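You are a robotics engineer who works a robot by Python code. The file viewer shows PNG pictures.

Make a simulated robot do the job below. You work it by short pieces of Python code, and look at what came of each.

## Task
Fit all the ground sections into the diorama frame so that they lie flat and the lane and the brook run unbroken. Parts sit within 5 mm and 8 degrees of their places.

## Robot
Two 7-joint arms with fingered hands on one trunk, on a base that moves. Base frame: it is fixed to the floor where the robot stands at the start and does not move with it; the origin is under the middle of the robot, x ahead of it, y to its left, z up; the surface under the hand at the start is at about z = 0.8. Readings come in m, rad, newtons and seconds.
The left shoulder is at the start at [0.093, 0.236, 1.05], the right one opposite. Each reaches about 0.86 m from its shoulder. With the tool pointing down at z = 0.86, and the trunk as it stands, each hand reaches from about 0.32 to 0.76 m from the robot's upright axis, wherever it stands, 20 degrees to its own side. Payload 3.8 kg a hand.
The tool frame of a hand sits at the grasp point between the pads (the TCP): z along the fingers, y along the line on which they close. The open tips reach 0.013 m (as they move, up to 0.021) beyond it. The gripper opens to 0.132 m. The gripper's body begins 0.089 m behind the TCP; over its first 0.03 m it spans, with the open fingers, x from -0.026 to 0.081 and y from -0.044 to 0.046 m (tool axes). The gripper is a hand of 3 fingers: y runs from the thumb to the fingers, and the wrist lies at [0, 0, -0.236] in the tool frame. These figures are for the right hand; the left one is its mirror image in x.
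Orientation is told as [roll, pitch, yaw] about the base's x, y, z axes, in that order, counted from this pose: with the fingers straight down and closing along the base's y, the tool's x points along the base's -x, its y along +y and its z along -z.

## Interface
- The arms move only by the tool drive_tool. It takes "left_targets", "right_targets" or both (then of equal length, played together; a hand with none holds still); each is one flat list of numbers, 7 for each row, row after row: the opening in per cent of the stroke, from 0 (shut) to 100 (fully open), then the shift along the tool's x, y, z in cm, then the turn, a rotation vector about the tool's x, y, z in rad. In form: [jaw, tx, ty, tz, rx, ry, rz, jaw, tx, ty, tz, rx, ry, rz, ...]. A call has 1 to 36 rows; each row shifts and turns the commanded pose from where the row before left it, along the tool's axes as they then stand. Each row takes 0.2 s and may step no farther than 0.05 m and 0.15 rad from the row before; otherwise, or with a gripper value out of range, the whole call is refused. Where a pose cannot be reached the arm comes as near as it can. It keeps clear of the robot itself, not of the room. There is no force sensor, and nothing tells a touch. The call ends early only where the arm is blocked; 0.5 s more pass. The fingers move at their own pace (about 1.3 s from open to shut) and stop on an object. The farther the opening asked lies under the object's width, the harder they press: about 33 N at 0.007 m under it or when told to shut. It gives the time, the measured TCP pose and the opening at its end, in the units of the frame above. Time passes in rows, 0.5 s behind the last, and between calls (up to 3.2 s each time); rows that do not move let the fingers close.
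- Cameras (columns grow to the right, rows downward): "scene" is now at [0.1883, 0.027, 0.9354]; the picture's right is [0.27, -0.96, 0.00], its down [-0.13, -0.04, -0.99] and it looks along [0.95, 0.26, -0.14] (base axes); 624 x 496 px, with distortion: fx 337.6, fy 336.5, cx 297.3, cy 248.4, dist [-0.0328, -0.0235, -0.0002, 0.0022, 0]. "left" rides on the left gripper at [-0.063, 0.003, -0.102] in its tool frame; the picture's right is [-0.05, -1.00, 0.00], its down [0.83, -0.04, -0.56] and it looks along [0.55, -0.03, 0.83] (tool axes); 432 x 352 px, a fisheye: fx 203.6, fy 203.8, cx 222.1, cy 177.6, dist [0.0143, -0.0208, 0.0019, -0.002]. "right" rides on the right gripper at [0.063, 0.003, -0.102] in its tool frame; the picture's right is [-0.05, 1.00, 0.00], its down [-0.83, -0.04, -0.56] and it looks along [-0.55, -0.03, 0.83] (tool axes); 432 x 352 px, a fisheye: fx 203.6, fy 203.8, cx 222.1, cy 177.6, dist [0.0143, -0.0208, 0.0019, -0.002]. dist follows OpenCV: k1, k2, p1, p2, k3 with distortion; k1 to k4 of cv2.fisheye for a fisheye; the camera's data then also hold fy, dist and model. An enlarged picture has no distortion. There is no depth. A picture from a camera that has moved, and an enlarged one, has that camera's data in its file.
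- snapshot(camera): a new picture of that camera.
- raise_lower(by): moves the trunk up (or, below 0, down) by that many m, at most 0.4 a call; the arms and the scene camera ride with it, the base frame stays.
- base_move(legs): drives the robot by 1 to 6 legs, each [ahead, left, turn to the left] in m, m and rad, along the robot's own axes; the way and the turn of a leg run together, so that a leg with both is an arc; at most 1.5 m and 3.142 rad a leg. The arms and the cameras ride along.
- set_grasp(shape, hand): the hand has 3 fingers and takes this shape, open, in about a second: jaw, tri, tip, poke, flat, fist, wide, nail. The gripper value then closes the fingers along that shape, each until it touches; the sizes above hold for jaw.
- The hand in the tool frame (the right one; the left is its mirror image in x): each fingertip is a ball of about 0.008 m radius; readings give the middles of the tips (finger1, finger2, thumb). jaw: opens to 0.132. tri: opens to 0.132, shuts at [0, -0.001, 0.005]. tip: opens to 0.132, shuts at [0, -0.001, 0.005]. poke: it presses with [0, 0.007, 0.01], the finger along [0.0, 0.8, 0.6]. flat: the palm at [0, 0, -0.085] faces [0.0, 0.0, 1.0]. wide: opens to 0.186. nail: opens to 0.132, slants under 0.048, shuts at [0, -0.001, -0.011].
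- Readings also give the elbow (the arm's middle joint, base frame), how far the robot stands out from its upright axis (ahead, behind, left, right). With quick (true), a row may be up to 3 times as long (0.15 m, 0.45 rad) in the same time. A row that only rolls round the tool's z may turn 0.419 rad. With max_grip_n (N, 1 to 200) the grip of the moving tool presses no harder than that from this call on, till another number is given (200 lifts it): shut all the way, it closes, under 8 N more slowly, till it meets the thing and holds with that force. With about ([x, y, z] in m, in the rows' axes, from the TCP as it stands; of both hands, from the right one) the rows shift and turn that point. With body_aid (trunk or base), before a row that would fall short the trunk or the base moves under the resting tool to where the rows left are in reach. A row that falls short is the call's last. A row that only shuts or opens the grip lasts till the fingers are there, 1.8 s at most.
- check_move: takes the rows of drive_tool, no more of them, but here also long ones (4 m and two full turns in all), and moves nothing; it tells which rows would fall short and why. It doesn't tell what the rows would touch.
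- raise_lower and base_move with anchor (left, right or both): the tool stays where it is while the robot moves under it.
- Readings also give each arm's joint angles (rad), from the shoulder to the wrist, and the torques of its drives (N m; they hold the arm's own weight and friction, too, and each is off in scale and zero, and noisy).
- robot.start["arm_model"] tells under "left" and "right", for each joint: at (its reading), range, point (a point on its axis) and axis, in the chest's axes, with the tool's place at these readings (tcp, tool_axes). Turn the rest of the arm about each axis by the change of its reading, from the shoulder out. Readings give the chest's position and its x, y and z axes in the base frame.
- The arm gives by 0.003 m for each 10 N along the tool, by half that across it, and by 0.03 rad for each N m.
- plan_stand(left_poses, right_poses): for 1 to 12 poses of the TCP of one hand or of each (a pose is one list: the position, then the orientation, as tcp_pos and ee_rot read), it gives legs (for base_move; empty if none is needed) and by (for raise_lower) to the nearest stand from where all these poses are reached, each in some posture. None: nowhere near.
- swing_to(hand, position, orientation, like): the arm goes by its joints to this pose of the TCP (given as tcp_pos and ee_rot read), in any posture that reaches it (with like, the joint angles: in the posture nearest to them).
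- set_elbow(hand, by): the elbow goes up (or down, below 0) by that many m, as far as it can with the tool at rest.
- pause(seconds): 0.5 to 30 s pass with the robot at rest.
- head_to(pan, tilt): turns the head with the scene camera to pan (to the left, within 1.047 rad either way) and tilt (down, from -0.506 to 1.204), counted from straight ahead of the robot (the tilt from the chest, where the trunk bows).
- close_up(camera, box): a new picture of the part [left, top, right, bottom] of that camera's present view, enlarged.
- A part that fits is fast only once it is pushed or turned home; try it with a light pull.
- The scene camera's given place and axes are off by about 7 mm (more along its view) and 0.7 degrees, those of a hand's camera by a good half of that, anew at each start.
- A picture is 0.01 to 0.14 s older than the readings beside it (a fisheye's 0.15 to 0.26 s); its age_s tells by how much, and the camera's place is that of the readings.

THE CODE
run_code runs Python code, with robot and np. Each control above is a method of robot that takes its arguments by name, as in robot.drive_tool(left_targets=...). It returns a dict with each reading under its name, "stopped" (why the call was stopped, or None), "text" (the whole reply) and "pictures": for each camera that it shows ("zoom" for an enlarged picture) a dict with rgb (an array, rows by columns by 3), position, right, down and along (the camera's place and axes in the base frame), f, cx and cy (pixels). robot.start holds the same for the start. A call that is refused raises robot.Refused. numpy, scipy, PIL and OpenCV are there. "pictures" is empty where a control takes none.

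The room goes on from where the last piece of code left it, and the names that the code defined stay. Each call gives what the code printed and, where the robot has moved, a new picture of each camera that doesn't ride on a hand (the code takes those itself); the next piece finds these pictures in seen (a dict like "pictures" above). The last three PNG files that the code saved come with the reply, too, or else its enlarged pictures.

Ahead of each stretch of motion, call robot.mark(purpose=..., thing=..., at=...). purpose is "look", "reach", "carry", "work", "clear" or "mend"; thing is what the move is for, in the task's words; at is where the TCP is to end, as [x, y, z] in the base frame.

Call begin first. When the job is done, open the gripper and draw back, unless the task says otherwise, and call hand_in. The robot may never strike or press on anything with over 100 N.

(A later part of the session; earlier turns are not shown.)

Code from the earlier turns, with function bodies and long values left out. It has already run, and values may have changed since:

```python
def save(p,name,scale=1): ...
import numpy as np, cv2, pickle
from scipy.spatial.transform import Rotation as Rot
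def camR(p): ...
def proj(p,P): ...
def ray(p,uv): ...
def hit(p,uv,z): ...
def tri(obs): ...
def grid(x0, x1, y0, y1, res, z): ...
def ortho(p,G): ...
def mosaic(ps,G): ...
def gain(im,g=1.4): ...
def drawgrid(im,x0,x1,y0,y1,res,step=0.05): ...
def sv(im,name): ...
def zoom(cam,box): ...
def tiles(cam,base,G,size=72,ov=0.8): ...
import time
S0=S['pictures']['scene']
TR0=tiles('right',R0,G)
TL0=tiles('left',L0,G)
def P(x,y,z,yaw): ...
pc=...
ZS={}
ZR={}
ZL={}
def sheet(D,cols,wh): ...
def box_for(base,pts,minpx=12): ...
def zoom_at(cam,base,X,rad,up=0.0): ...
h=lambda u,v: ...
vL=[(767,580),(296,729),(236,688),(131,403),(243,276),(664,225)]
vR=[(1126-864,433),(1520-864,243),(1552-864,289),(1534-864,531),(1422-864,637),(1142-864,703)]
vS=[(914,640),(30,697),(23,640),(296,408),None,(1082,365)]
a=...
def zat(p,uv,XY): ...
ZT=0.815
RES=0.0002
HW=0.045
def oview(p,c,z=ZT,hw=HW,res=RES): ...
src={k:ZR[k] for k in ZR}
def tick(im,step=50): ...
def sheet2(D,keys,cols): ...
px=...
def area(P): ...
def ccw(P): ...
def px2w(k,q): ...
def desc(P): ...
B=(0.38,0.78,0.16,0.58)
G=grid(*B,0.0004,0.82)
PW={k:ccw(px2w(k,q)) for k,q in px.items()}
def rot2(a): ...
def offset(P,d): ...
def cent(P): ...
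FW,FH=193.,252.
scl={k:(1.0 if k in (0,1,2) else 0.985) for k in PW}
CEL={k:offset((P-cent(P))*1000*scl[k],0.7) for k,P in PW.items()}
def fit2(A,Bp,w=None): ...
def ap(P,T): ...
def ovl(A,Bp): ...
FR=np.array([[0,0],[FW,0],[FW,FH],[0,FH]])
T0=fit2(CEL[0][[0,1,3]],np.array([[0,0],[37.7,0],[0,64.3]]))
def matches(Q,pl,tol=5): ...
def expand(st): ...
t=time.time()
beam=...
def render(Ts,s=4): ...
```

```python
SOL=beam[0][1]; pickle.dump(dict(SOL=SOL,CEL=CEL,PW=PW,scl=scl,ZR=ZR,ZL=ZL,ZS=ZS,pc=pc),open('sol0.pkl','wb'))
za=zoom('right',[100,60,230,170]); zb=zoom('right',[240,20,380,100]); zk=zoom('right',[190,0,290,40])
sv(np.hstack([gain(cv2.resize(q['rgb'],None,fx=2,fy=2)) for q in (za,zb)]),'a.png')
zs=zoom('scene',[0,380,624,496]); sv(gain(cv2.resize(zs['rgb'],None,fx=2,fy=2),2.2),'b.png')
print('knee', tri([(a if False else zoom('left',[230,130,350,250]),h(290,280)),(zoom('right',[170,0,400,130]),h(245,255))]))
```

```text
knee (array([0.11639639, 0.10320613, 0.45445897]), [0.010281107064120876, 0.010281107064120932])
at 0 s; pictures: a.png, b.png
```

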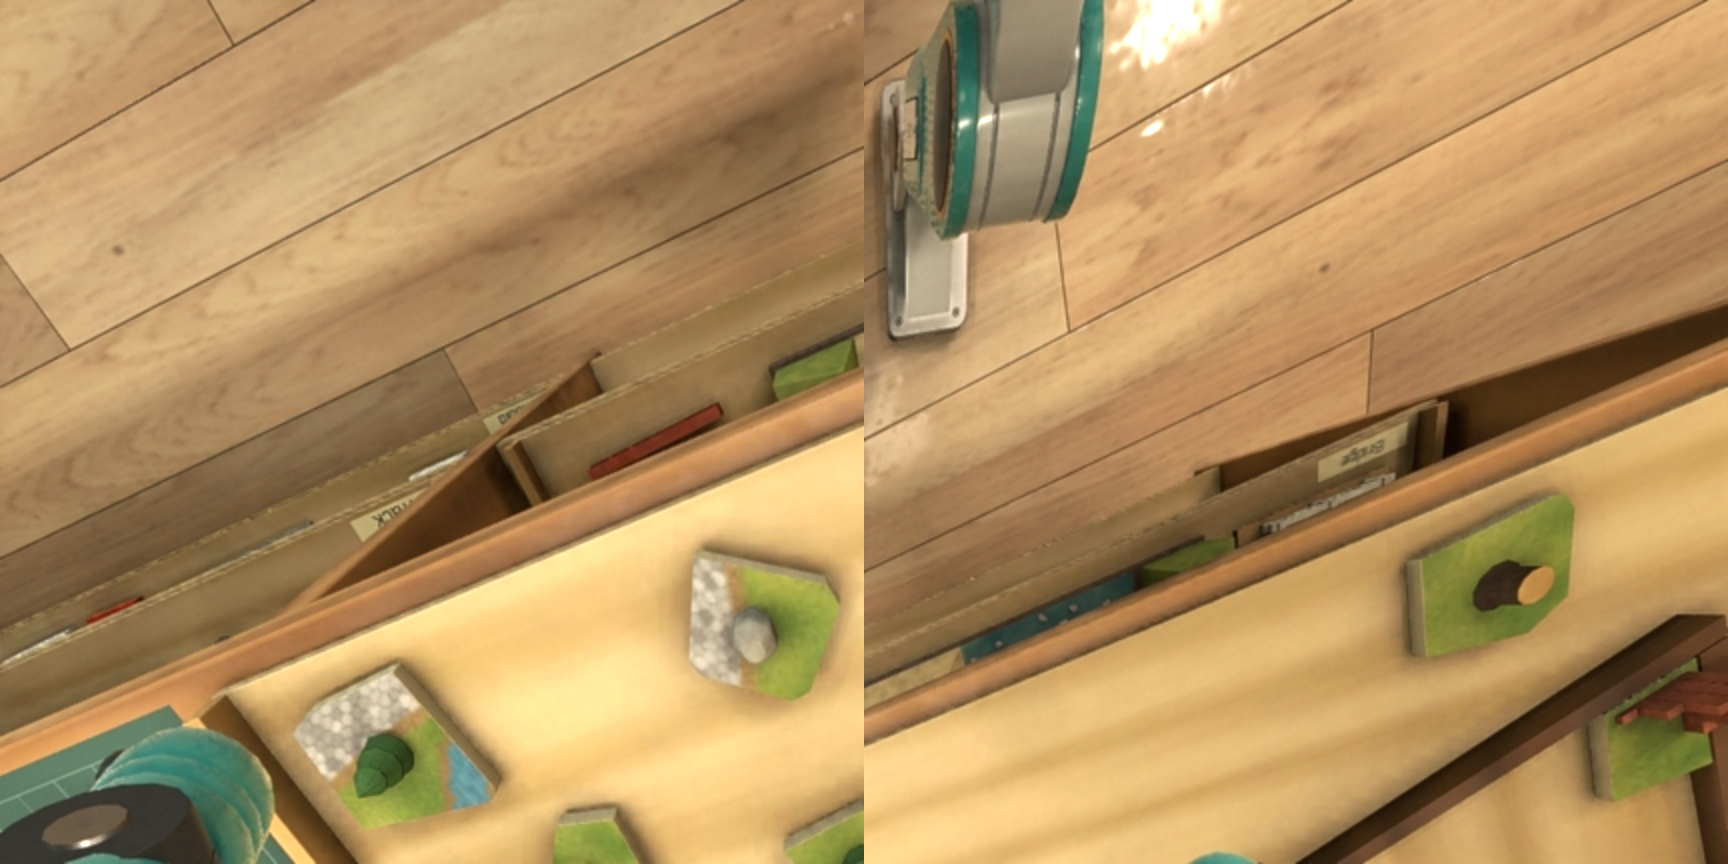

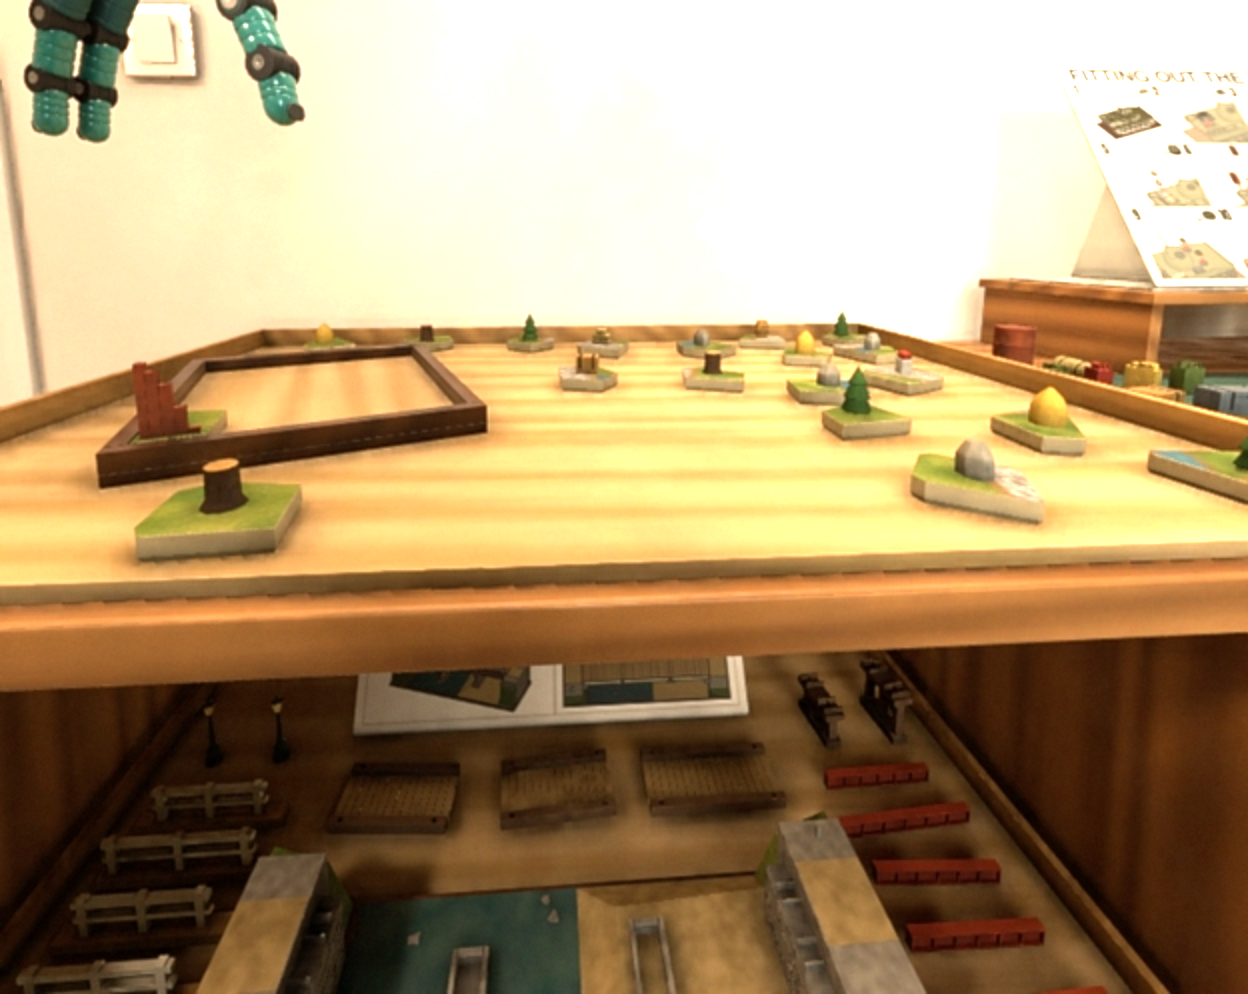

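```python
e1=hit(za,h(0,738),0.797); e2=hit(za,h(863,368),0.797); e3=hit(zb,h(1727-864,338),0.797); e4=hit(zb,h(0,712),0.797)
print(e1,e2,e4,e3)
d=(e3-e1)[:2]; d/=np.linalg.norm(d); TU=np.array([d[1],-d[0]]); TV=d; TH=np.arctan2(TU[1],TU[0]); print(TU,np.degrees(TH))
uv_=lambda X:(round(float(np.dot(X[:2],TU)),3),round(float(np.dot(X[:2],TV)),3))
print('edge',uv_(e1),uv_(e3),'floor',uv_(hit(za,h(597,353),0)),uv_(hit(zb,h(1196-864,472),0)))
print('knee front', [hit(zb,h(1000-864,228),z).round(3) for z in (0.42,0.45,0.48)])
print({k:uv_(cent(P)) for k,P in PW.items()})
kin=r'''
def rpy2R(r):
    return Rot.from_euler('xyz',r).as_matrix()@np.diag([-1.,1,-1])
def R2rpy(Rm): return Rot.from_matrix(Rm@np.diag([-1.,1,-1])).as_euler('xyz')
def rodr(a,t):
    K=np.array([[0,-a[2],a[1]],[a[2],0,-a[0]],[-a[1],a[0],0]]); return np.eye(3)+np.sin(t)*K+(1-np.cos(t))*K@K
class Arm:
    def __init__(s,m):
        s.q0=np.array(m['at']); s.lim=np.array(m['range']); s.p=np.array(m['point']); s.a=np.array(m['axis']); s.a/=np.linalg.norm(s.a,axis=1,keepdims=True)
        s.t=np.array(m['tcp']); u,_,v=np.linalg.svd(np.array(m['tool_axes']).T); s.R=u@v
    def fk(s,q):
        R=np.eye(3); t=np.zeros(3); P=[];A=[]
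        for i in range(7):
            P.append(R@s.p[i]+t); A.append(R@s.a[i])
            Ri=rodr(s.a[i],q[i]-s.q0[i]); t=t+R@(s.p[i]-Ri@s.p[i]); R=R@Ri
        return R@s.t+t,R@s.R,np.array(P),np.array(A)
    def ik(s,p,Rm,q,it=60,mar=0.03):
        q=np.array(q,float); lo=s.lim[:,0]+mar; hi=s.lim[:,1]-mar; q=np.clip(q,lo,hi)
        for _ in range(it):
            x,R,P,A=s.fk(q); e=np.r_[p-x,0.3*Rot.from_matrix(Rm@R.T).as_rotvec()]; n=np.linalg.norm(e)
            if n<2e-4: break
            if n>0.1: e*=0.1/n
            J=np.vstack([np.cross(A,x-P).T,0.3*A.T]); w=np.ones(7)
            for _ in range(3):
                Jw=J*w; dq=w*(Jw.T@np.linalg.solve(Jw@Jw.T+2e-4*np.eye(6),e))
                bad=((q<=lo+1e-6)&(dq<0))|((q>=hi-1e-6)&(dq>0))
                if not (bad&(w>0)).any(): break
                w[bad]=0
            q=np.clip(q+dq,lo,hi)
        return q,n
'''
open('kin.py','w').write(kin); exec(kin)
ARM={s:Arm(robot.start['arm_model'][s]) for s in ('left','right')}
st=robot.start; CR=np.array(st['chest axes']).T; CP=np.array(st['chest position'])
for s in ARM:
    x,Rm,P,A=ARM[s].fk(np.array(st[s+'_joint angles'])); print(s,(CR@x+CP).round(4),R2rpy(CR@Rm).round(3),(P@CR.T+CP).round(3).tolist())
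```

```text
[ 0.55490435 -0.41218053  0.797     ] [ 0.43298639 -0.05138274  0.797     ] [ 0.42784233 -0.03415444  0.797     ] [0.30486975 0.32482459 0.797     ]
[0.9469868  0.32127248] 18.739896620782783
edge (0.393, -0.569) (0.393, 0.21) floor (0.407, -0.457) (0.407, 0.382)
knee front [array([0.146, 0.101, 0.42 ]), array([0.155, 0.094, 0.45 ]), array([0.164, 0.088, 0.48 ])]
{0: (0.546, 0.191), 1: (0.448, 0.111), 2: (0.445, 0.275), 3: (0.898, 0.241), 4: (0.881, 0.112), 5: (0.874, -0.009), 6: (0.866, -0.1), 7: (0.715, -0.067), 8: (0.851, -0.219), 9: (0.899, -0.309), 10: (0.904, -0.421), 11: (0.813, -0.404), 12: (0.795, -0.317), 13: (0.689, -0.363), 14: (0.702, -0.186), 15: (0.65, -0.271), 16: (0.569, -0.256), 17: (0.541, -0.368), 18: (0.46, -0.254), 19: (0.456, -0.413)}
left [0.4501 0.3357 1.0144] [0.001 0.001 0.001] [[0.065, 0.174, 1.04], [0.094, 0.236, 1.051], [0.134, 0.323, 1.066], [0.25, 0.512, 1.116], [0.326, 0.47, 1.165], [0.45, 0.335, 1.251], [0.45, 0.335, 1.196]]
right [ 0.4347 -0.0663  1.0751] [-0.001  0.001  0.   ] [[0.065, -0.173, 1.04], [0.094, -0.232, 1.061], [0.178, -0.268, 1.091], [0.382, -0.326, 1.174], [0.417, -0.248, 1.225], [0.435, -0.066, 1.311], [0.435, -0.066, 1.256]]
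at 0 s; pictures: none, as the robot has not moved
```

```python
CP0=CP-np.array([-0.0029,0.0014,0]); CR0=CR.copy()
def ikb(s,p,yaw,q,**k):
    return ARM[s].ik(CR0.T@(np.array(p)-CP0),CR0.T@rpy2R([0,0,yaw]),q,**k)
qR=np.array(st['right_joint angles']); qL=np.array(st['left_joint angles'])
t=time.time()
def reach_free(s,p,q):
    best=(None,9)
    for yaw in (0,1.2,-1.2):
        qq,n=ikb(s,p,yaw,q,it=50)
        if n<best[1]: best=(qq,n,yaw)
        if n<1e-3: break
    return best
ys=np.arange(0.5,-0.91,-0.05)
print('     '+' '.join('%3d'%round(y*100) for y in ys))
for x in np.arange(0.8,0.1,-0.05):
    print('%.2f '%x+' '.join('  #' if reach_free('right',(x,y,0.83),qR)[1]<1e-3 else '  .' for y in ys))
print(time.time()-t)
```

```text
50  45  40  35  30  25  20  15  10   5   0  -5 -10 -15 -20 -25 -30 -35 -40 -45 -50 -55 -60 -65 -70 -75 -80 -85 -90
0.80   .   .   .   .   .   .   .   .   .   .   .   .   .   .   .   .   .   .   .   .   .   .   .   .   .   .   .   .   .
0.75   .   .   .   .   .   .   .   .   .   .   .   .   .   .   .   .   .   .   .   .   .   .   .   .   .   .   .   .   .
0.70   .   .   .   .   .   .   .   .   .   .   .   .   #   #   #   #   #   #   .   .   .   .   .   .   .   .   .   .   .
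0.65   .   .   .   .   .   .   .   .   .   #   #   #   #   #   #   #   #   #   #   #   #   .   .   .   .   .   .   .   .
0.60   .   .   .   .   .   .   .   .   #   #   #   #   #   #   #   #   #   #   #   #   #   #   #   .   .   .   .   .   .
0.55   .   .   .   .   .   .   .   #   #   #   #   #   #   #   #   #   #   #   #   #   #   #   #   #   .   .   .   .   .
0.50   .   .   .   .   .   .   #   #   #   #   #   #   #   #   #   #   #   #   #   #   #   #   #   #   #   .   .   .   .
0.45   .   .   .   .   .   #   #   #   #   #   #   #   #   #   #   #   #   #   #   #   #   #   #   #   #   #   .   .   .
0.40   .   .   .   .   #   #   #   #   #   #   #   #   #   #   #   #   #   #   #   #   #   #   #   #   #   #   .   .   .
0.35   .   .   .   .   #   #   #   #   #   #   #   #   #   #   #   #   #   #   #   #   #   #   #   #   #   #   #   .   .
0.30   .   .   .   .   #   #   #   #   #   #   #   #   .   .   .   .   .   .   #   #   #   #   #   #   #   #   #   .   .
0.25   .   .   .   .   #   #   #   #   #   #   #   .   .   .   .   .   .   .   .   #   #   #   #   #   #   #   #   .   .
0.20   .   .   .   .   #   #   #   #   #   #   #   .   .   .   .   .   .   .   .   .   #   .   .   #   #   #   #   .   .
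0.15   .   .   .   .   #   #   #   #   #   #   .   .   .   .   .   .   .   .   .   .   #   #   .   .   #   #   #   #   .
32.62980794906616
at 0 s; pictures: none, as the robot has not moved
```

```python
mod=r'''
from scipy.optimize import least_squares
from scipy.ndimage import map_coordinates, gaussian_filter1d
def rot2(a): return np.array([[np.cos(a),-np.sin(a)],[np.sin(a),np.cos(a)]])
def area(P): return 0.5*np.sum(P[:,0]*np.roll(P[:,1],-1)-P[:,1]*np.roll(P[:,0],-1))
def cent(P):
    Q=np.roll(P,-1,0); w=P[:,0]*Q[:,1]-P[:,1]*Q[:,0]; return ((P+Q)*w[:,None]).sum(0)/(3*w.sum())
def offs(P,d):
    E=np.roll(P,-1,0)-P; N=np.stack([E[:,1],-E[:,0]],-1); N/=np.linalg.norm(N,axis=1,keepdims=True)
    c=(N*P).sum(1)+d; M=np.roll(N,1,0); cm=np.roll(c,1); det=M[:,0]*N[:,1]-M[:,1]*N[:,0]
    return np.stack([(cm*N[:,1]-c*M[:,1])/det,(M[:,0]*c-N[:,0]*cm)/det],-1)
def fit2(A,Bp):
    ca=A.mean(0); cb=Bp.mean(0); a=A-ca; b=Bp-cb
    th=np.arctan2((a[:,0]*b[:,1]-a[:,1]*b[:,0]).sum(),(a*b).sum()); return th,cb-rot2(th)@ca
def T4(R=np.eye(3),t=(0,0,0)):
    T=np.eye(4); T[:3,:3]=R; T[:3,3]=t; return T
def Rz(a): return np.array([[np.cos(a),-np.sin(a),0],[np.sin(a),np.cos(a),0],[0,0,1.]])
def rv(v):
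    t=np.sqrt(v[0]**2+v[1]**2+v[2]**2)
    return np.eye(3) if t<1e-12 else rodr(np.array(v)/t,t)
def D6(d): return T4(rv(d[3:6]),d[:3])
def tp(T,P): return np.asarray(P)@T[:3,:3].T+T[:3,3]
inv=np.linalg.inv
def camT(p): return T4(camR(p).T,p['position'])
def withT(p,T):
    q=dict(p); q['position']=T[:3,3]; q['right'],q['down'],q['along']=T[:3,0],T[:3,1],T[:3,2]; return q
TOPO={0:'c0 b1 a l1',1:'b1 b2 d c b a',9:'b2 b3 e d',14:'b3 c1 r1 f e',12:'l1 a b k l l2',5:'b c i j k',13:'d e f g h i c',10:'f r1 r2 g',2:'l2 l m l3',18:'l k j p o n m',19:'j i h r q p',15:'h g r2 r3 r',16:'l3 m n x l4',7:'n o v w x',11:'o p q s u v',3:'q r r3 r4 t s',8:'l4 x w t1 c3',6:'w v u t2 t1',17:'u s t t3 t2',4:'t r4 c2 t3'}
TOPO={k:v.split() for k,v in sorted(TOPO.items())}
def vert(M,n):
    W,H=M['WH']
    if len(n)==1: return M['v_'+n]
    if n[0]=='c': return np.array([(0,0),(W,0),(W,H),(0,H)][int(n[1])],float)
    s=M['v_'+n][0]
    return np.array({'b':(s,0),'t':(s,H),'l':(0,s),'r':(W,s)}[n[0]],float)
def cell(M,k): return np.array([vert(M,n) for n in TOPO[k]])
def poly(M,k):
    # outline of the top face in the section's own axes (origin CEN[k], z=0 on the top face)
    P=offs(cell(M,k),-M['gap'][0]/2)-CEN[k]; return np.c_[P,np.zeros(len(P))]
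def frame_segs(M):
    # frame axes: origin at the layout's corner, z=0 on top of a seated section
    W,H=M['WH']; gw,rw,zr=M['rim']; th=M['thick'][0]; out={}
    for nm,d,z in (('it',gw,zr),('ot',gw+rw,zr),('ib',gw,-th),('ob',gw+rw,M['zt'][0]-M['zf'][0]-th)):
        C=np.array([[-d,-d,z],[W+d,-d,z],[W+d,H+d,z],[-d,H+d,z]])
        for i in range(4): out[(nm,i)]=(C[i],C[(i+1)%4])
    return out
def frameT(M): f=M['frame']; return T4(Rz(f[2]),(f[0],f[1],M['zf'][0]))
def trayT(M,k): f=M['p_%d'%k]; return T4(Rz(f[2]),(f[0],f[1],M['zt'][0]))
def slotT(M,k): return frameT(M)@T4(t=(CEN[k][0],CEN[k][1],0))
def seatT(M,k):
    f=M.get('s_%d'%k,np.zeros(3)); return slotT(M,k)@T4(Rz(f[2]),(f[0],f[1],0))
def fimg(p):
    if 'F' not in p: p['F']=cv2.GaussianBlur(p['rgb'].astype(np.float32),(0,0),0.7)
    return p['F']
def measure(p,A,B,win,kind,vis=None,step=5,trim=0.0012):
    """edge points of the segment A-B (world) in picture p (true pose); the normal points to the right of A->B seen from above (outward)"""
    L=np.linalg.norm(B-A)
    if L<2.5*trim: return None
    ts=np.linspace(trim/L,1-trim/L,max(4,int(L/0.0003))); X=A+ts[:,None]*(B-A); uv=proj(p,X); h,w=p['rgb'].shape[:2]
    m=(uv[:,0]>win+5)&(uv[:,0]<w-win-6)&(uv[:,1]>win+5)&(uv[:,1]<h-win-6)
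    if m.sum()<3: return None
    X=X[m]; uv=uv[m]; s=np.r_[0,np.cumsum(np.linalg.norm(np.diff(uv,axis=0),axis=1))]
    if s[-1]<2*step: return None
    idx=np.unique(np.searchsorted(s,np.arange(step/2,s[-1],step))); X=X[idx]; uv=uv[idx]
    if vis is not None:
        m=vis(X); X=X[m]; uv=uv[m]
    if len(X)<3: return None
    e=(B-A)/L; t=proj(p,X+e*1e-4)-uv; t/=np.linalg.norm(t,axis=1,keepdims=True); n=np.stack([-t[:,1],t[:,0]],-1)
    r=np.arange(-win-4,win+4.01,0.5); F=fimg(p); pr=0
    for dt in (-2,-1,0,1,2):
        q=(uv[:,None]+n[:,None]*r[None,:,None]+t[:,None]*dt).astype(np.float32)
        pr=pr+cv2.remap(F,q[...,0],q[...,1],cv2.INTER_LINEAR,borderMode=cv2.BORDER_REPLICATE)/5
    lg=np.log(pr+6); rg=lg[...,0]-lg[...,1]; bg=lg[...,2]-lg[...,1]; lum=lg.mean(-1)
    k=3; D=lambda a:np.pad(a[:,2*k:]-a[:,:-2*k],((0,0),(k,k)))
    I=lambda a:np.pad(a[:,:-2*k],((0,0),(k,k)),mode='edge')
    if kind=='top':
        grass=np.clip((0.06-I(rg))/0.1,0,1)
        sc=grass*np.clip(D(rg),0,None)*1.6+(1-grass)*np.clip((I(bg)+0.42)/0.15,0,1)*np.clip(-D(bg),0,None); thr=0.07
    elif kind=='dark2light': sc=np.clip(D(lum),0,None); thr=0.15
    elif kind=='light2dark': sc=np.clip(-D(lum),0,None); thr=0.15
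    elif kind=='weak+': sc=np.clip(D(lum),0,None); thr=0.05
    elif kind=='weak-': sc=np.clip(-D(lum),0,None); thr=0.05
    sc[:,:8]=0; sc[:,-8:]=0; sc=np.minimum(sc,1.5)
    N=len(X); sp=np.linalg.norm(uv-uv[0],axis=1); sp=sp/max(sp[-1],1)
    # best straight line through the scores
    scn=np.minimum(sc/thr,3)+0.1*sc/thr; nr=len(r); best=(-1,0,0); o=np.arange(8,nr-8); mx=int(min(2*win*2,max(2,np.linalg.norm(uv[-1]-uv[0])*0.16*2)))
    for dd in range(-mx,mx+1):
        ii=np.clip(o[:,None]+np.round((sp-0.5)*dd).astype(int)[None],0,nr-1); S=scn[np.arange(N)[None],ii].sum(1)*(1-0.15*(r[o]/win)**2)
        j=S.argmax()
        if S[j]>best[0]: best=(S[j],o[j],dd)
    ii=np.clip(best[1]+np.round((sp-0.5)*best[2]).astype(int),8,nr-9); pts=[]
    for a in range(N):
        j=ii[a]-2+sc[a,ii[a]-2:ii[a]+3].argmax()
        if sc[a,j]<thr: continue
        ci=pr[a,j-5]; co=pr[a,j+5]; d=co-ci
        if kind=='top':
            g=(ci+co); g/=np.linalg.norm(g); d2=d-0.85*g*(d@g)
        else: d2=d
        if abs(d2@d)<20: continue
        f=np.clip((pr[a,j-5:j+6]-ci)@d2/(d@d2),0,1); off=r[j+5]-(f.sum()-0.5*(f[0]+f[-1]))*0.5
        pts.append((sp[a],off,*(uv[a]+n[a]*off)))
    if len(pts)<3: return None
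    pts=np.array(pts); keep=np.ones(len(pts),bool)
    for _ in range(4):
        c=np.polyfit(pts[keep,0],pts[keep,1],1); res=pts[:,1]-np.polyval(c,pts[:,0]); sd=max(0.15,1.48*np.median(abs(res[keep]))); keep=abs(res)<2.5*sd
        if keep.sum()<3: return None
    if sd>0.9: return None
    q=pts[keep,2:]; mu=q.mean(0); u,sv_,vt=np.linalg.svd(q-mu,full_matrices=False); a=sv_[0]/np.sqrt(len(q))
    two=np.array([mu-a*vt[0],mu+a*vt[0]]); sig=np.hypot(0.3,sd*2.5/np.sqrt(len(q)/2))
    return dict(uv=two,pts=q,sig=sig,n=len(q),frac=len(q)/N,off=float(pts[keep,1].mean()))
'''
open('mod.py','w').write(mod); exec(mod)
vpx=dict(b1=(192,1046),b2=(377,1046),b3=(605,1046),r1=(812,922),r2=(812,665),r3=(812,440),r4=(812,175),t1=(222,40),t2=(467,40),t3=(562,40),l1=(41,792),l2=(41,699),l3=(41,497),l4=(41,278),
a=(209,831),b=(247,813),c=(394,816),d=(428,881),e=(577,901),f=(657,852),g=(645,670),h=(633,662),i=(437,685),j=(412,640),k=(221,650),l=(190,625),m=(195,482),n=(220,458),o=(361,462),p=(387,481),q=(618,419),r=(635,434),s=(611,300),t=(673,221),u=(453,227),v=(381,262),w=(245,205),x=(165,298))
M={'WH':np.array([0.193,0.252]),'gap':np.array([0.0014]),'rim':np.array([0.0007,0.010,0.0]),'thick':np.array([0.012]),'zt':np.array([0.815]),'zf':np.array([0.820])}
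for n,(u,v) in vpx.items():
    X=np.array([u/4-10,(1088-v)/4-10])/1000
    M['v_'+n]=X if len(n)==1 else np.array([X[0] if n[0] in 'bt' else X[1]])
CEN={k:cent(cell(M,k)) for k in TOPO}
for k,(th,t_) in SOL.items():
    w=(rot2(-th)@(CEN[k]*1000-t_))/1000/scl[k]+cent(PW[k]); M['p_%d'%k]=np.array([w[0],w[1],-th])
M['frame']=np.array([0.78-903*0.0004,0.58-570*0.0004,np.arctan2(-0.76,0.65)])
# Voronoi test
from scipy.optimize import least_squares
EDG={}
for k,vs in TOPO.items():
    for i in range(len(vs)): EDG.setdefault(tuple(sorted((vs[i],vs[(i+1)%len(vs)]))),[]).append(k)
def vres(x,M):
    S=x.reshape(-1,2); r=[]
    for (a,b),ks in EDG.items():
        if len(ks)==2:
            n=S[ks[0]]-S[ks[1]]; n=n/np.linalg.norm(n); m=(S[ks[0]]+S[ks[1]])/2; r+=[(vert(M,a)-m)@n,(vert(M,b)-m)@n]
    return np.array(r)*1000
rr=least_squares(vres,np.array([CEN[k] for k in range(20)]).ravel(),args=(M,)); print('voronoi rms',np.sqrt((rr.fun**2).mean()),abs(rr.fun).max()); print((rr.x.reshape(-1,2)*1000).round(1).tolist()); print({k:(CEN[k]*1000).round(1).tolist() for k in CEN})
print({k:round(np.degrees((M['frame'][2]-M['p_%d'%k][2]+np.pi)%(2*np.pi)-np.pi)) for k in TOPO})
```

```text
voronoi rms 0.2353469914539689 0.6851171220128102
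[[21.0, 32.8], [60.2, 29.8], [16.2, 115.5], [179.2, 181.3], [159.0, 239.7], [61.2, 87.3], [80.2, 225.2], [61.1, 180.3], [19.9, 216.4], [120.8, 11.5], [178.3, 67.9], [106.6, 175.5], [32.9, 82.7], [127.8, 64.6], [156.1, 18.3], [176.4, 122.8], [11.9, 163.3], [128.7, 221.4], [59.8, 113.7], [120.8, 122.8]]
{0: [19.6, 30.2], 1: [65.9, 29.4], 2: [17.9, 117.9], 3: [170.5, 181.2], 4: [166.7, 233.6], 5: [71.8, 80.8], 6: [77.6, 227.9], 7: [59.9, 176.9], 8: [23.5, 221.8], 9: [113.5, 18.3], 10: [174.1, 67.8], 11: [110.2, 172.8], 12: [27.0, 77.9], 13: [123.4, 66.4], 14: [163.9, 21.3], 15: [170.6, 123.9], 16: [18.9, 163.4], 17: [127.5, 220.0], 18: [63.8, 123.0], 19: [120.4, 122.7]}
{0: 1, 1: -77, 2: -175, 3: -17, 4: 3, 5: 54, 6: 131, 7: -166, 8: 158, 9: 38, 10: 73, 11: 107, 12: -116, 13: -178, 14: 42, 15: 124, 16: -78, 17: 88, 18: 59, 19: -60}
at 0 s; pictures: none, as the robot has not moved
```

```python
ba=r'''
VK={}
for k,vs in TOPO.items():
    for n in vs: VK.setdefault(n,[]).append(k)
_vc={}
def verts(M):
    key=M['seeds'].tobytes()+M['WH'].tobytes()
    if key in _vc: return _vc[key]
    S=M['seeds'].reshape(-1,2); W,H=M['WH']; out={}
    for n,ks in VK.items():
        if len(ks)==1: out[n]=np.array([(0,0),(W,0),(W,H),(0,H)][int(n[1])],float); continue
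        a=S[ks[0]]; rows=[(2*(S[j]-a),S[j]@S[j]-a@a) for j in ks[1:]]
        if len(ks)==2: rows.append({'b':((0,1),0),'t':((0,1),H),'l':((1,0),0),'r':((1,0),W)}[n[0]])
        (p,c),(q,d)=rows; det=p[0]*q[1]-p[1]*q[0]; out[n]=np.array([(c*q[1]-d*p[1])/det,(p[0]*d-q[0]*c)/det])
    if len(_vc)>200: _vc.clear()
    _vc[key]=out; return out
def vert(M,n): return verts(M)[n]
_pc={}
def poly(M,k):
    key=(k,M['seeds'].tobytes()+M['WH'].tobytes()+M['gap'].tobytes())
    if key not in _pc:
        if len(_pc)>3000: _pc.clear()
        P=offs(cell(M,k),-M['gap'][0]/2)-CEN[k]; _pc[key]=np.c_[P,np.zeros(len(P))]
    return _pc[key]
def standT(M,n):
    s=M['st_%d'%n]; piv=np.array([0.6,0.2,0]); return T4(t=piv+[s[0],s[1],s[3]])@T4(rv([s[4],s[5],s[2]]))@T4(t=-piv)
def viewT(M,name):
    v=VIEWS[name]; return standT(M,v['stand'])@v['T']@D6(M['mt_'+v['cam']])@D6(M['dv_'+name])
def bodyT(M,b):
    if b[0]=='tray': return trayT(M,b[1])
    if b[0]=='seat': return seatT(M,b[1]) 
    if b[0]=='seat2':
        f=M['s2_%d_%d'%b[1:]]; return slotT(M,b[1])@T4(Rz(f[2]),(f[0],f[1],0))
def segs(M,keys):
    out=[]; c={}; 
    for key in keys:
        b=key[0]
        if b not in c:
            if b=='frame': T=frameT(M); c[b]={kk:(tp(T,a),tp(T,e)) for kk,(a,e) in frame_segs(M).items()}
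            else: c[b]=tp(bodyT(M,b),poly(M,b[1]))
        if b=='frame': out.append(c[b][key[1]])
        else: P=c[b]; out.append((P[key[1]],P[(key[1]+1)%len(P)]))
    return np.array(out)
def solve(M,OBS,free,PRI,iters=4,c=2.0,verbose=True):
    keys=sorted({o['key'] for o in OBS},key=str); names=sorted({o['view'] for o in OBS})
    ki={k:i for i,k in enumerate(keys)}; ni={k:i for i,k in enumerate(names)}
    ks=np.repeat([ki[o['key']] for o in OBS],2); vs=np.repeat([ni[o['view']] for o in OBS],2)
    d=np.concatenate([o['d'] for o in OBS]); sg=np.repeat([o['sig'] for o in OBS],2)
    def res(S,Ts):
        C=Ts[vs,:3,3]; n=np.cross(S[ks,0]-C,S[ks,1]-C); n/=np.linalg.norm(n,axis=1,keepdims=True)
        return np.einsum('ij,ijk,ik->i',n,Ts[vs,:3,:3],d)/sg
    free=[f for f in free if f in M and not (f.startswith('dv_') and f[3:] not in ni)]
    for it in range(iters):
        S=segs(M,keys); Ts=np.array([viewT(M,n) for n in names]); r=res(S,Ts); J=[]; pr=[]; ps=[]
        for f in free:
            mu,sd=PRI(f); sd=np.broadcast_to(sd,M[f].shape)
            for i in range(len(M[f])):
                old=M[f][i]; M[f][i]=old+1e-6
                if f.startswith('dv_'): T2=Ts.copy(); T2[ni[f[3:]]]=viewT(M,f[3:]); r2=res(S,T2)
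                elif f[:3] in('mt_','st_'): r2=res(S,np.array([viewT(M,n) for n in names]))
                elif f[:2] in('p_','s_','s2'):
                    kk=int(f.split('_')[1]); idx=[j for j,k in enumerate(keys) if k[0]!='frame' and k[0][1]==kk]; S2=S.copy()
                    if idx: S2[idx]=segs(M,[keys[j] for j in idx])
                    r2=res(S2,Ts)
                else: r2=res(segs(M,keys),Ts)
                M[f][i]=old; J.append((r2-r)/1e-6); ps.append(sd[i]); pr.append(0 if mu is None else old-np.broadcast_to(mu,M[f].shape)[i])
        J=np.array(J).T; ps=np.array(ps); pr=np.array(pr); dx=np.zeros(len(ps))
        for cc in ([max(c,np.percentile(abs(r),85))]*2+[2*c,c,c,c]):
            rr=(r+J@dx).reshape(-1,2); w=np.repeat(1/(1+(rr**2).mean(1)/cc**2),2)
            Hh=(J*w[:,None]).T@J+np.diag(1/ps**2); dx=-np.linalg.solve(Hh,J.T@(w*r)+pr/ps**2)
        j=0
        for f in free: n=len(M[f]); M[f]=M[f]+dx[j:j+n]; j+=n
    r=res(segs(M,keys),np.array([viewT(M,n) for n in names])).reshape(-1,2)
    for o,x in zip(OBS,r): o['r']=x
    sd=np.sqrt(np.diag(inv(Hh))); SD={}; j=0
    for f in free: n=len(M[f]); SD[f]=sd[j:j+n]; j+=n
    if verbose: print('obs',len(OBS),'med',np.median(abs(r)).round(2),'out',int((abs(r).max(1)>4).sum()))
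    return SD
KIND={0:'ruin',1:'stump',2:'stump',3:'hay',4:'stump',5:'tree',6:'bags',7:'crate',8:'rock',9:'barrel',10:'tree',11:'rock',12:'hay',13:'stone',14:'stump',15:'rock',16:'tree',17:'hay',18:'rock',19:'tree'}
PROP={'stump':[(0.002,0.0105),(0.008,0.0085),(0.016,0.0085)],'hay':[(0.003,0.011),(0.011,0.011),(0.019,0.007)],'tree':[(0.004,0.011),(0.012,0.0095),(0.02,0.007),(0.028,0.004)],'bags':[(0.004,0.013),(0.013,0.01)],'crate':[(0.004,0.015),(0.011,0.015)],'rock':[(0.003,0.012),(0.011,0.01)],'barrel':[(0.004,0.009),(0.011,0.01),(0.017,0.009)],'stone':[(0.004,0.008),(0.012,0.008),(0.018,0.007)]}
def balls(M,bodies):
    out=[]
    for b in bodies:
        T=bodyT(M,b); k=b[1]
        if k==0:
            for x,y,hh in [(4,4,46),(11,4,40),(18,4,33),(25,4,20),(32,4,6),(4,11,44),(4,18,36),(4,25,30),(4,32,16)]:
                for z in np.arange(2,hh+3,6): out.append([*tp(T,[x/1e3-CEN[0][0],y/1e3-CEN[0][1],z/1e3]),0.0055])
        else:
            o=PXY.get(k,(0,0))
            for z,r in PROP[KIND[k]]: out.append([*tp(T,[o[0],o[1],z]),r])
    return np.array(out).reshape(-1,4)
def visfn(C,Bl,p=None):
    def f(X):
        d=C-X; L=np.linalg.norm(d,axis=1,keepdims=True); d=d/L; ok=np.ones(len(X),bool)
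        if len(Bl):
            w=Bl[None,:,:3]-X[:,None]; t=np.clip(np.einsum('ijk,ik->ij',w,d),0,L); ok=(np.linalg.norm(w-t[...,None]*d[:,None],axis=2)>Bl[None,:,3]).all(1)
        if p is not None:
            if 'fm' not in p:
                F=fimg(p); m=((F[...,1]>F[...,0]*1.35+3)&(F[...,2]>F[...,0]*1.15)&(F[...,1]>F[...,2]*0.97)).astype(np.uint8)
                m=cv2.morphologyEx(m,cv2.MORPH_OPEN,np.ones((5,5),np.uint8)); p['fm']=cv2.dilate(m,np.ones((11,11),np.uint8))
            uv=proj(p,X).round().astype(int); h,w=p['fm'].shape; ok&=p['fm'][np.clip(uv[:,1],0,h-1),np.clip(uv[:,0],0,w-1)]==0
        return ok
    return f
def mkobs(name,key,p,q,m,pi):
    uv=m['uv']; d=np.c_[(uv[:,0]-p['cx'])/p['f'],(uv[:,1]-p['cy'])/p['f'],np.ones(2)]; n=np.linalg.norm(d,axis=1,keepdims=True)
    return dict(view=name,key=key,d=d/n,sig=max(m['sig']/p['f']/n.mean(),2.2e-4),pts=m['pts'],pi=pi,off=m['off'])
def observe(M,name,winmm=1.5,frame=True,bodies=None):
    v=VIEWS[name]; T=viewT(M,name); C=T[:3,3]; bodies=v['bodies'] if bodies is None else bodies
    Bl=balls(M,v['bodies']); Bl=np.vstack([Bl,v.get('extra',np.zeros((0,4)))]); out=[]
    todo=[]
    for b in bodies:
        P=tp(bodyT(M,b),poly(M,b[1]))
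        for i in range(len(P)): todo.append(((b,i),P[i],P[(i+1)%len(P)],'top'))
    if frame:
        Tf=frameT(M); Cl=tp(inv(Tf),C); W,H=M['WH']; fs=frame_segs(M); gw,rw,zr=M['rim']
        ins=[Cl[1],W-Cl[0],H-Cl[1],Cl[0]]; seated={b[1] for b in v['bodies'] if b[0]!='tray'}
        for i in range(4):
            el=ins[i]/(Cl[2]); cand=[]
            if ins[i]+gw+rw>-0.0: cand.append(('ot','dark2light'))
            if el<-0.25: cand.append(('ob','dark2light'))
            if el<-0.08: cand.append(('it','light2dark'))
            if el>0.08: cand.append(('ib','light2dark')); cand.append(('it','weak+'))
            for nm,kind in cand:
                A,B=fs[(nm,i)]
                # split by the sections along this wall
                side='brtl'[i]; cuts=[]
                for k,vs in TOPO.items():
                    c=cell(M,k); on=abs({'b':c[:,1],'r':c[:,0]-W,'t':c[:,1]-H,'l':c[:,0]}[side])<1e-9
                    if on.sum()==2:
                        e=(B-A)/np.linalg.norm(B-A); s=sorted((np.c_[c[on],[0,0]]-A)@e)
                        if nm in('ib','it') and k in seated: continue
                        todo.append((('frame',(nm,i)),tp(Tf,A+e*(s[0]+0.002)),tp(Tf,A+e*(s[1]-0.002)),kind))
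    for key,A,B,kind in todo:
        best=None
        for pi,p in enumerate(v['pics']):
            if 'dist' in p: continue
            fimg(p); q=withT(p,T); uv=proj(q,np.array([A,(A+B)/2,B])); h,w=p['rgb'].shape[:2]
            if not((uv[:,0]>0)&(uv[:,0]<w)&(uv[:,1]>0)&(uv[:,1]<h)).any(): continue
            e=(B-A)/np.linalg.norm(B-A); nn=np.array([e[1],-e[0],0]); mid=(A+B)/2
            t=uv[2]-uv[0]; t/=np.linalg.norm(t); dd=proj(q,mid+nn*1e-3)-uv[1]; ppm=abs(t[0]*dd[1]-t[1]*dd[0])
            if not np.isfinite(ppm) or ppm>60: continue
            win=int(np.clip(round(winmm*ppm),2,45))
            m=measure(q,A,B,win,kind,visfn(C,Bl,q))
            if 'fm' in q: p['fm']=q['fm']
            if m is None or m['frac']<0.4: continue
            sc=m['n']/m['sig']
            if best is None or sc>best[0]: best=(sc,mkobs(name,key,p,q,m,pi))
        if best: out.append(best[1])
    return out
def show(M,name,pi,OBS=(),sc=2,g=1.35):
    v=VIEWS[name]; p=v['pics'][pi]; q=withT(p,viewT(M,name)); im=gain(cv2.resize(p['rgb'],None,fx=sc,fy=sc,interpolation=cv2.INTER_CUBIC),g)
    keys=[(b,i) for b in v['bodies'] for i in range(len(TOPO[b[1]]))]+[('frame',(nm,i)) for nm in('it','ot','ib') for i in range(4)]
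    for A,B in segs(M,keys):
        uv=proj(q,A+np.linspace(0,1,max(3,int(np.linalg.norm(B-A)/0.002)))[:,None]*(B-A))
        for u in uv:
            if abs(u).max()<3000: cv2.circle(im,tuple(int(x) for x in np.round((u+.5)*sc-.5)),1,(255,0,255),-1)
    for o in OBS:
        if o['view']==name and o['pi']==pi:
            for u in o['pts']: cv2.circle(im,tuple(int(x) for x in np.round((u+.5)*sc-.5)),1,(0,255,255) if abs(o.get('r',np.zeros(1))).max()<4 else (255,0,0),-1)
    return im
def PRI(f):
    if f=='mt_scene': return 0,np.array([.004,.004,.007,.008,.008,.008])
    if f[:3]=='mt_': return 0,np.array([.0025,.0025,.004,.005,.005,.005])
    if f[:3]=='dv_': return 0,np.array([.0003]*3+[.001]*3)
    if f[:3]=='st_': return 0,np.array([.006,.006,.008,.0005,.001,.001])
    if f=='seeds': return SEED0,0.002
    if f=='gap': return 0.0014,0.001
    if f=='thick': return 0.012,0.001
    if f=='rim': return np.array([.0007,.01,0]),np.array([.001,.002,.002])
    if f=='s_0': return 0,np.array([.00005,.00005,.001])
    if f[:2] in('s_','s2'): return 0,np.array([.003,.003,.08])
    return None,0.05
'''
open('ba.py','w').write(ba)
M['seeds']=rr.x.copy(); SEED0=rr.x.copy()
for n in list(M):
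    if n.startswith('v_'): del M[n]
exec(ba); PXY={}
VIEWS={}
def addview(name,cam,stand,pics,bodies,**k):
    VIEWS[name]=dict(cam=cam,stand=stand,T=camT(pics[0]),pics=pics,bodies=list(bodies),**k); M['dv_'+name]=np.zeros(6)
for c in ('left','right','scene'): M['mt_'+c]=np.zeros(6)
M['st_0']=np.zeros(6); M['s_0']=np.zeros(3)
BOD=[('seat',0)]+[('tray',k) for k in range(1,20)]
addview('L0','left',0,[ZL[k] for k in ZL]+TL0,BOD); addview('R0','right',0,[ZR[k] for k in ZR]+TR0,BOD)
SF=[zoom_at('scene',S0,tp(frameT(M),[x,y,0]),0.06) for x,y in [(0.19,0),(0.19,0.25),(0,0.25),(0.09,0),(0.19,0.12),(0,0.12)]]
addview('S0','scene',0,[ZS[k] for k in ZS]+SF,BOD)
# rough start for the camera offsets from hand-picked corners
cor=[]
for a,b,c in zip(vL,vR,vS): cor.append([('L0',ZL[1],h(*a)),('R0',ZR[1],h(*b))]+([('S0',ZS[1],h(*c))] if c else []))
sv(sheet({i:p for i,p in enumerate(SF)},3,(624,497)),'a.png')
```

```text
at 0 s; pictures: a.png
```

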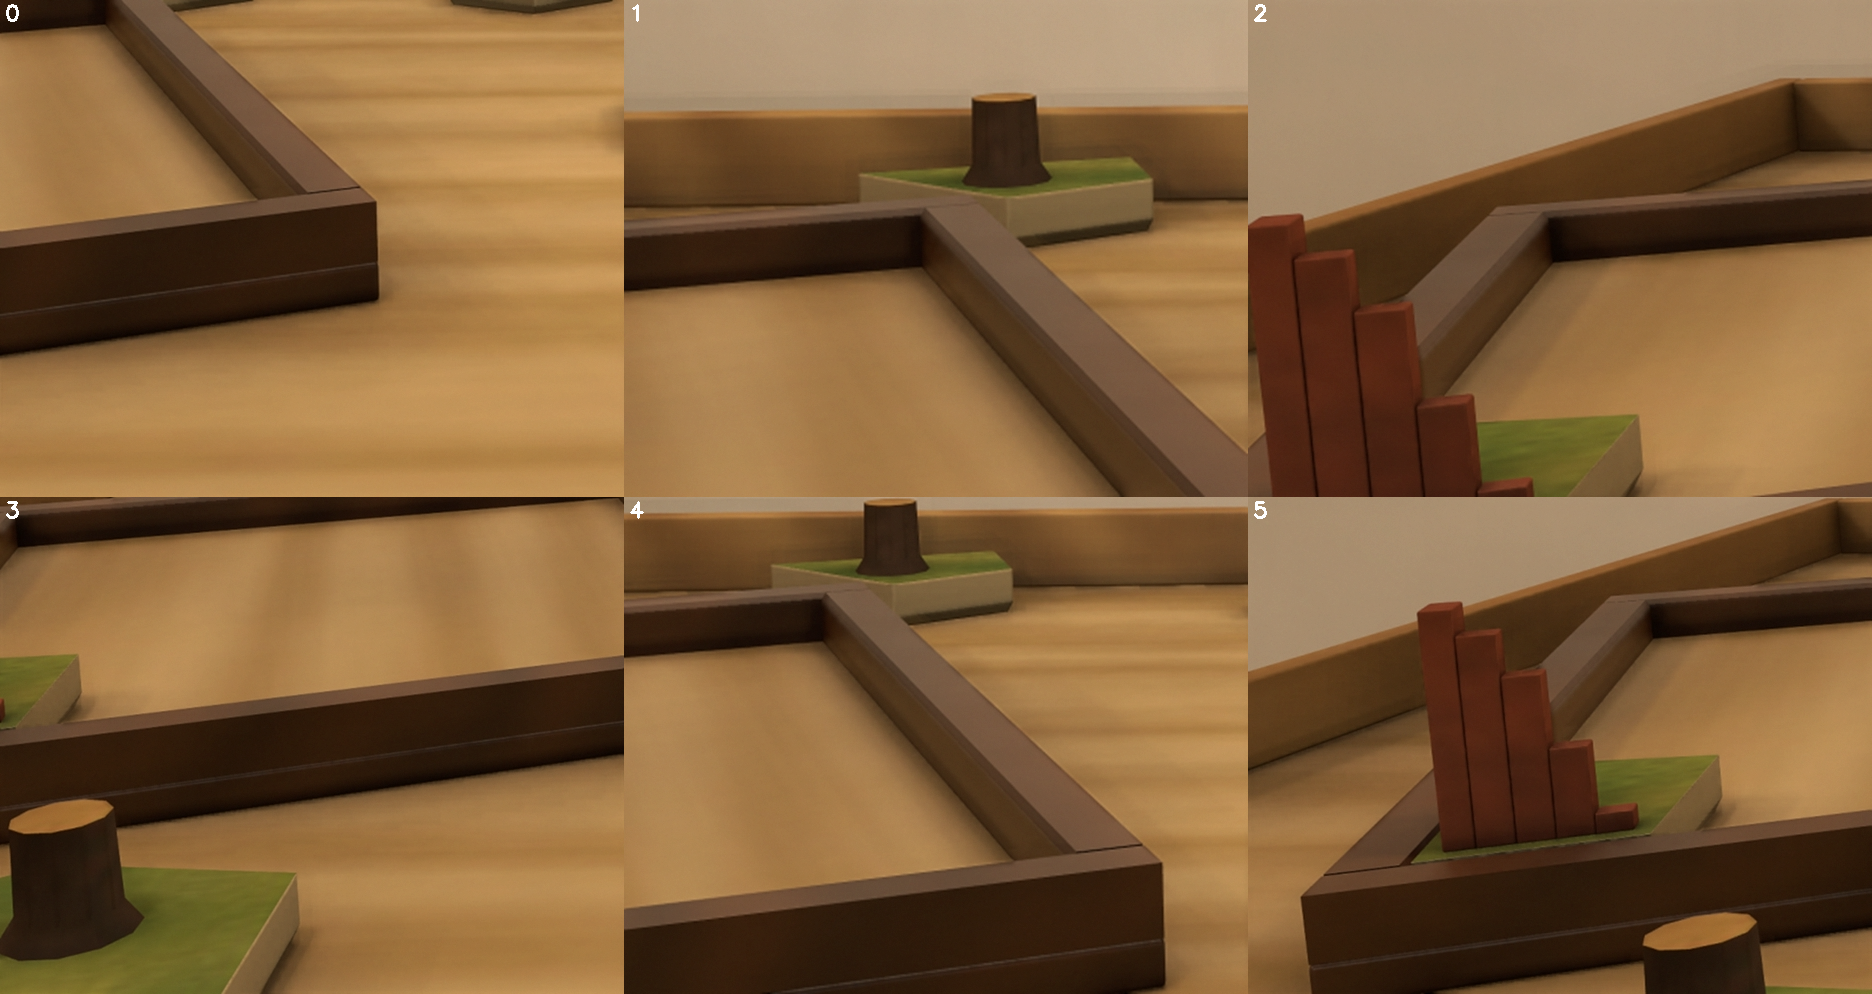

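```python
def ptobs(name,d_world,keys,sig):
    d=VIEWS[name]['T'][:3,:3].T@d_world; d/=np.linalg.norm(d)
    return [dict(view=name,key=k,d=np.array([d,d]),sig=sig,pi=-1,pts=[]) for k in keys]
O0=[]
def dirw(name,X): return np.array(X)-VIEWS[name]['T'][:3,3]
for k in PW:
    name='L0' if k in (0,1,2) else 'S0' if k in (4,5) else 'R0'; b=('seat',0) if k==0 else ('tray',k)
    P=tp(bodyT(M,b),poly(M,k))
    for X in PW[k]:
        dd=np.linalg.norm(P[:,:2]-X,axis=1); i=int(dd.argmin())
        if dd[i]<0.005: O0+=ptobs(name,dirw(name,[*X,ZT]),[(b,i),(b,(i-1)%len(P))],0.002)
P=tp(bodyT(M,('tray',1)),poly(M,1))
for c in cor:
    X=hit(c[0][1],c[0][2],ZT); i=int(np.linalg.norm(P-X,axis=1).argmin())
    for name,p,uv in c[1:]: O0+=ptobs(name,ray(p,uv),[(('tray',1),i),(('tray',1),(i-1)%6)],0.002)
fk_=lambda i:[('frame',('ot',i)),('frame',('ot',(i-1)%4))]
for i,p,uv in [(1,SF[0],(376,202)),(0,SF[5],(54,401)),(3,SF[2],(247,208)),(2,SF[1],(349,202))]: O0+=ptobs('S0',ray(p,uv),fk_(i),0.002)
mw=lambda c,r:[0.78-(r+.5)*0.0004,0.58-(c+.5)*0.0004,0.82]
for i,uv in [(1,(928,590)),(0,(520,938)),(3,(73,416))]: O0+=ptobs('L0',dirw('L0',mw(uv[0]+50,uv[1])),fk_(i),0.002)
for i,uv in [(0,(1528,938)),(3,(1067,400))]: O0+=ptobs('R0',dirw('R0',mw(uv[0]-1000,uv[1])),fk_(i),0.002)
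# section 7 in the left camera, section 18 and 16 in the scene camera
P=tp(bodyT(M,('tray',7)),poly(M,7))
for uv in [(158,357),(343,340),(379,193)]:
    X=px2w(7,[uv])[0]; X2=px2w(7,[(uv[0]-36,uv[1]-29)])[0]; i=int(np.linalg.norm(P[:,:2]-X2,axis=1).argmin())
    O0+=ptobs('L0',dirw('L0',[*X,ZT]),[(('tray',7),i),(('tray',7),(i-1)%5)],0.002)
for k,uvs,ref in [(18,[(731-390,1143-930),(492-390,1103-930)],[(333,369),(101,308)]),(16,[(1709-1560,807-620),(1856-1560,792-620)],[(140,371),(379,241)])]:
    P=tp(bodyT(M,('tray',k)),poly(M,k))
    for uv,rf in zip(uvs,ref):
        i=int(np.linalg.norm(P[:,:2]-px2w(k,[rf])[0],axis=1).argmin())
        O0+=ptobs('S0',ray(ZS[k],np.array(uv)*1.6),[(('tray',k),i),(('tray',k),(i-1)%len(P))],0.002)
def FREE(): return ['seeds','WH','gap','rim','thick','zt','zf','frame']+[f for f in M if f[:2] in('p_','s_','s2','mt','dv') and f!='p_0' or (f[:3]=='st_' and f!='st_0')]
SD=solve(M,O0,FREE(),PRI)
def rep():
    for f in M:
        if f in('WH','gap','rim','thick','zt','zf','frame') or f[:3] in('mt_','st_') and f!='st_0': print(f,(M[f]*1000).round(2),'+-',(SD[f]*1000).round(2) if f in SD else '')
rep()
for win in (2.5,1.2,0.8):
    t=time.time(); OB={n:observe(M,n,win) for n in VIEWS}; OBS=[o for n in OB for o in OB[n]]
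    SD=solve(M,OBS,FREE(),PRI,iters=3); print({n:len(OB[n]) for n in OB},time.time()-t)
rep()
```

```text
obs 262 med 0.12 out 0
WH [192.28 252.83] +- [0.67 0.83]
gap [1.18] +- [0.26]
rim [ 0.85 10.59  0.58] +- [0.9  0.97 1.49]
thick [12.] +- [1.]
zt [815.81] +- [2.37]
zf [822.85] +- [2.54]
frame [ 420.43  354.09 -865.07] +- [2.15 1.99 3.51]
mt_left [-1.68  1.78 -3.62 -1.31 -3.83 -1.52] +- [2.02 2.03 2.31 3.3  3.26 3.24]
mt_right [-1.34 -0.71  5.23  2.46 -1.07 -2.23] +- [1.95 2.02 2.28 2.64 2.68 2.97]
mt_scene [0.88 0.12 1.77 7.12 6.59 1.05] +- [2.03 2.24 2.41 2.04 3.66 1.6 ]
obs 262 med 0.49 out 32
{'L0': 58, 'R0': 119, 'S0': 85} 11.926151990890503
obs 260 med 0.43 out 14
{'L0': 57, 'R0': 118, 'S0': 85} 10.879109621047974
obs 260 med 0.42 out 16
{'L0': 57, 'R0': 118, 'S0': 85} 10.198730230331421
WH [192.22 252.81] +- [0.46 0.6 ]
gap [1.17] +- [0.06]
rim [ 0.68 10.66  1.49] +- [0.09 0.04 0.07]
thick [11.97] +- [0.06]
zt [815.77] +- [2.12]
zf [822.27] +- [2.12]
frame [ 419.31  353.57 -865.75] +- [1.99 1.72 2.95]
mt_left [-2.07  1.49 -3.21 -3.56 -2.31  0.38] +- [1.74 1.97 2.06 1.16 1.88 2.55]
mt_right [-1.48 -0.76  4.83  3.64 -1.66 -2.83] +- [1.7  1.92 2.09 1.04 1.87 2.55]
mt_scene [ 1.55 -0.37  1.08  4.63  5.62  1.92] +- [1.78 2.07 2.   1.   3.04 1.08]
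at 0 s; pictures: none, as the robot has not moved
```

```python
for o in OBS:
    if abs(o['r']).max()>3: print(o['view'],o['key'],o['r'].round(1),len(o['pts']),o['pi'])
kl=list(ZL); kr=list(ZR)
ims=[show(M,'L0',kl.index(0),OBS,1.5),show(M,'L0',kl.index(1),OBS,1.5),show(M,'R0',kr.index(19),OBS,1.5),show(M,'R0',kr.index(11),OBS,1.5),show(M,'R0',kr.index(0),OBS,1.5),show(M,'R0',kr.index(13),OBS,1.5)]
sv(np.vstack([np.hstack(ims[:3]),np.hstack(ims[3:])]),'a.png')
n=len(ZS); ims=[show(M,'S0',i,OBS,1.5) for i in (n,n+1,n+2,list(ZS).index(12))]
sv(np.vstack([np.hstack(ims[:2]),np.hstack(ims[2:])]),'b.png')
```

```text
L0 ('frame', ('ib', 0)) [-9.6 -8.5] 27 21
L0 ('frame', ('ib', 0)) [-9.1 -8.7] 39 21
L0 ('frame', ('ib', 0)) [-7.9 -8.2] 32 25
L0 ('frame', ('ib', 1)) [-3.1 -3. ] 39 20
L0 ('frame', ('ib', 3)) [-9.  -9.1] 34 13
L0 ('frame', ('ib', 3)) [-6.9 -6.8] 39 12
L0 ('frame', ('ib', 3)) [-11.2 -11.1] 16 3
L0 ('frame', ('ib', 3)) [-5.9 -6. ] 29 12
R0 (('seat', 0), 2) [7.8 7.5] 31 17
R0 (('seat', 0), 3) [5.7 5.7] 8 17
R0 (('tray', 15), 3) [-4.5  0.2] 7 12
R0 ('frame', ('ib', 2)) [4.4 3.4] 8 2
R0 ('frame', ('ib', 2)) [3.6 3.5] 14 2
R0 ('frame', ('it', 2)) [-6.5 -6.3] 14 44
S0 ('frame', ('ib', 2)) [6.7 6.5] 38 1
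S0 ('frame', ('ib', 2)) [6.3 6.2] 41 1
S0 ('frame', ('ib', 2)) [5.  4.8] 37 20
S0 ('frame', ('ib', 2)) [6.4 6.5] 11 1
at 0 s; pictures: a.png, b.png
```

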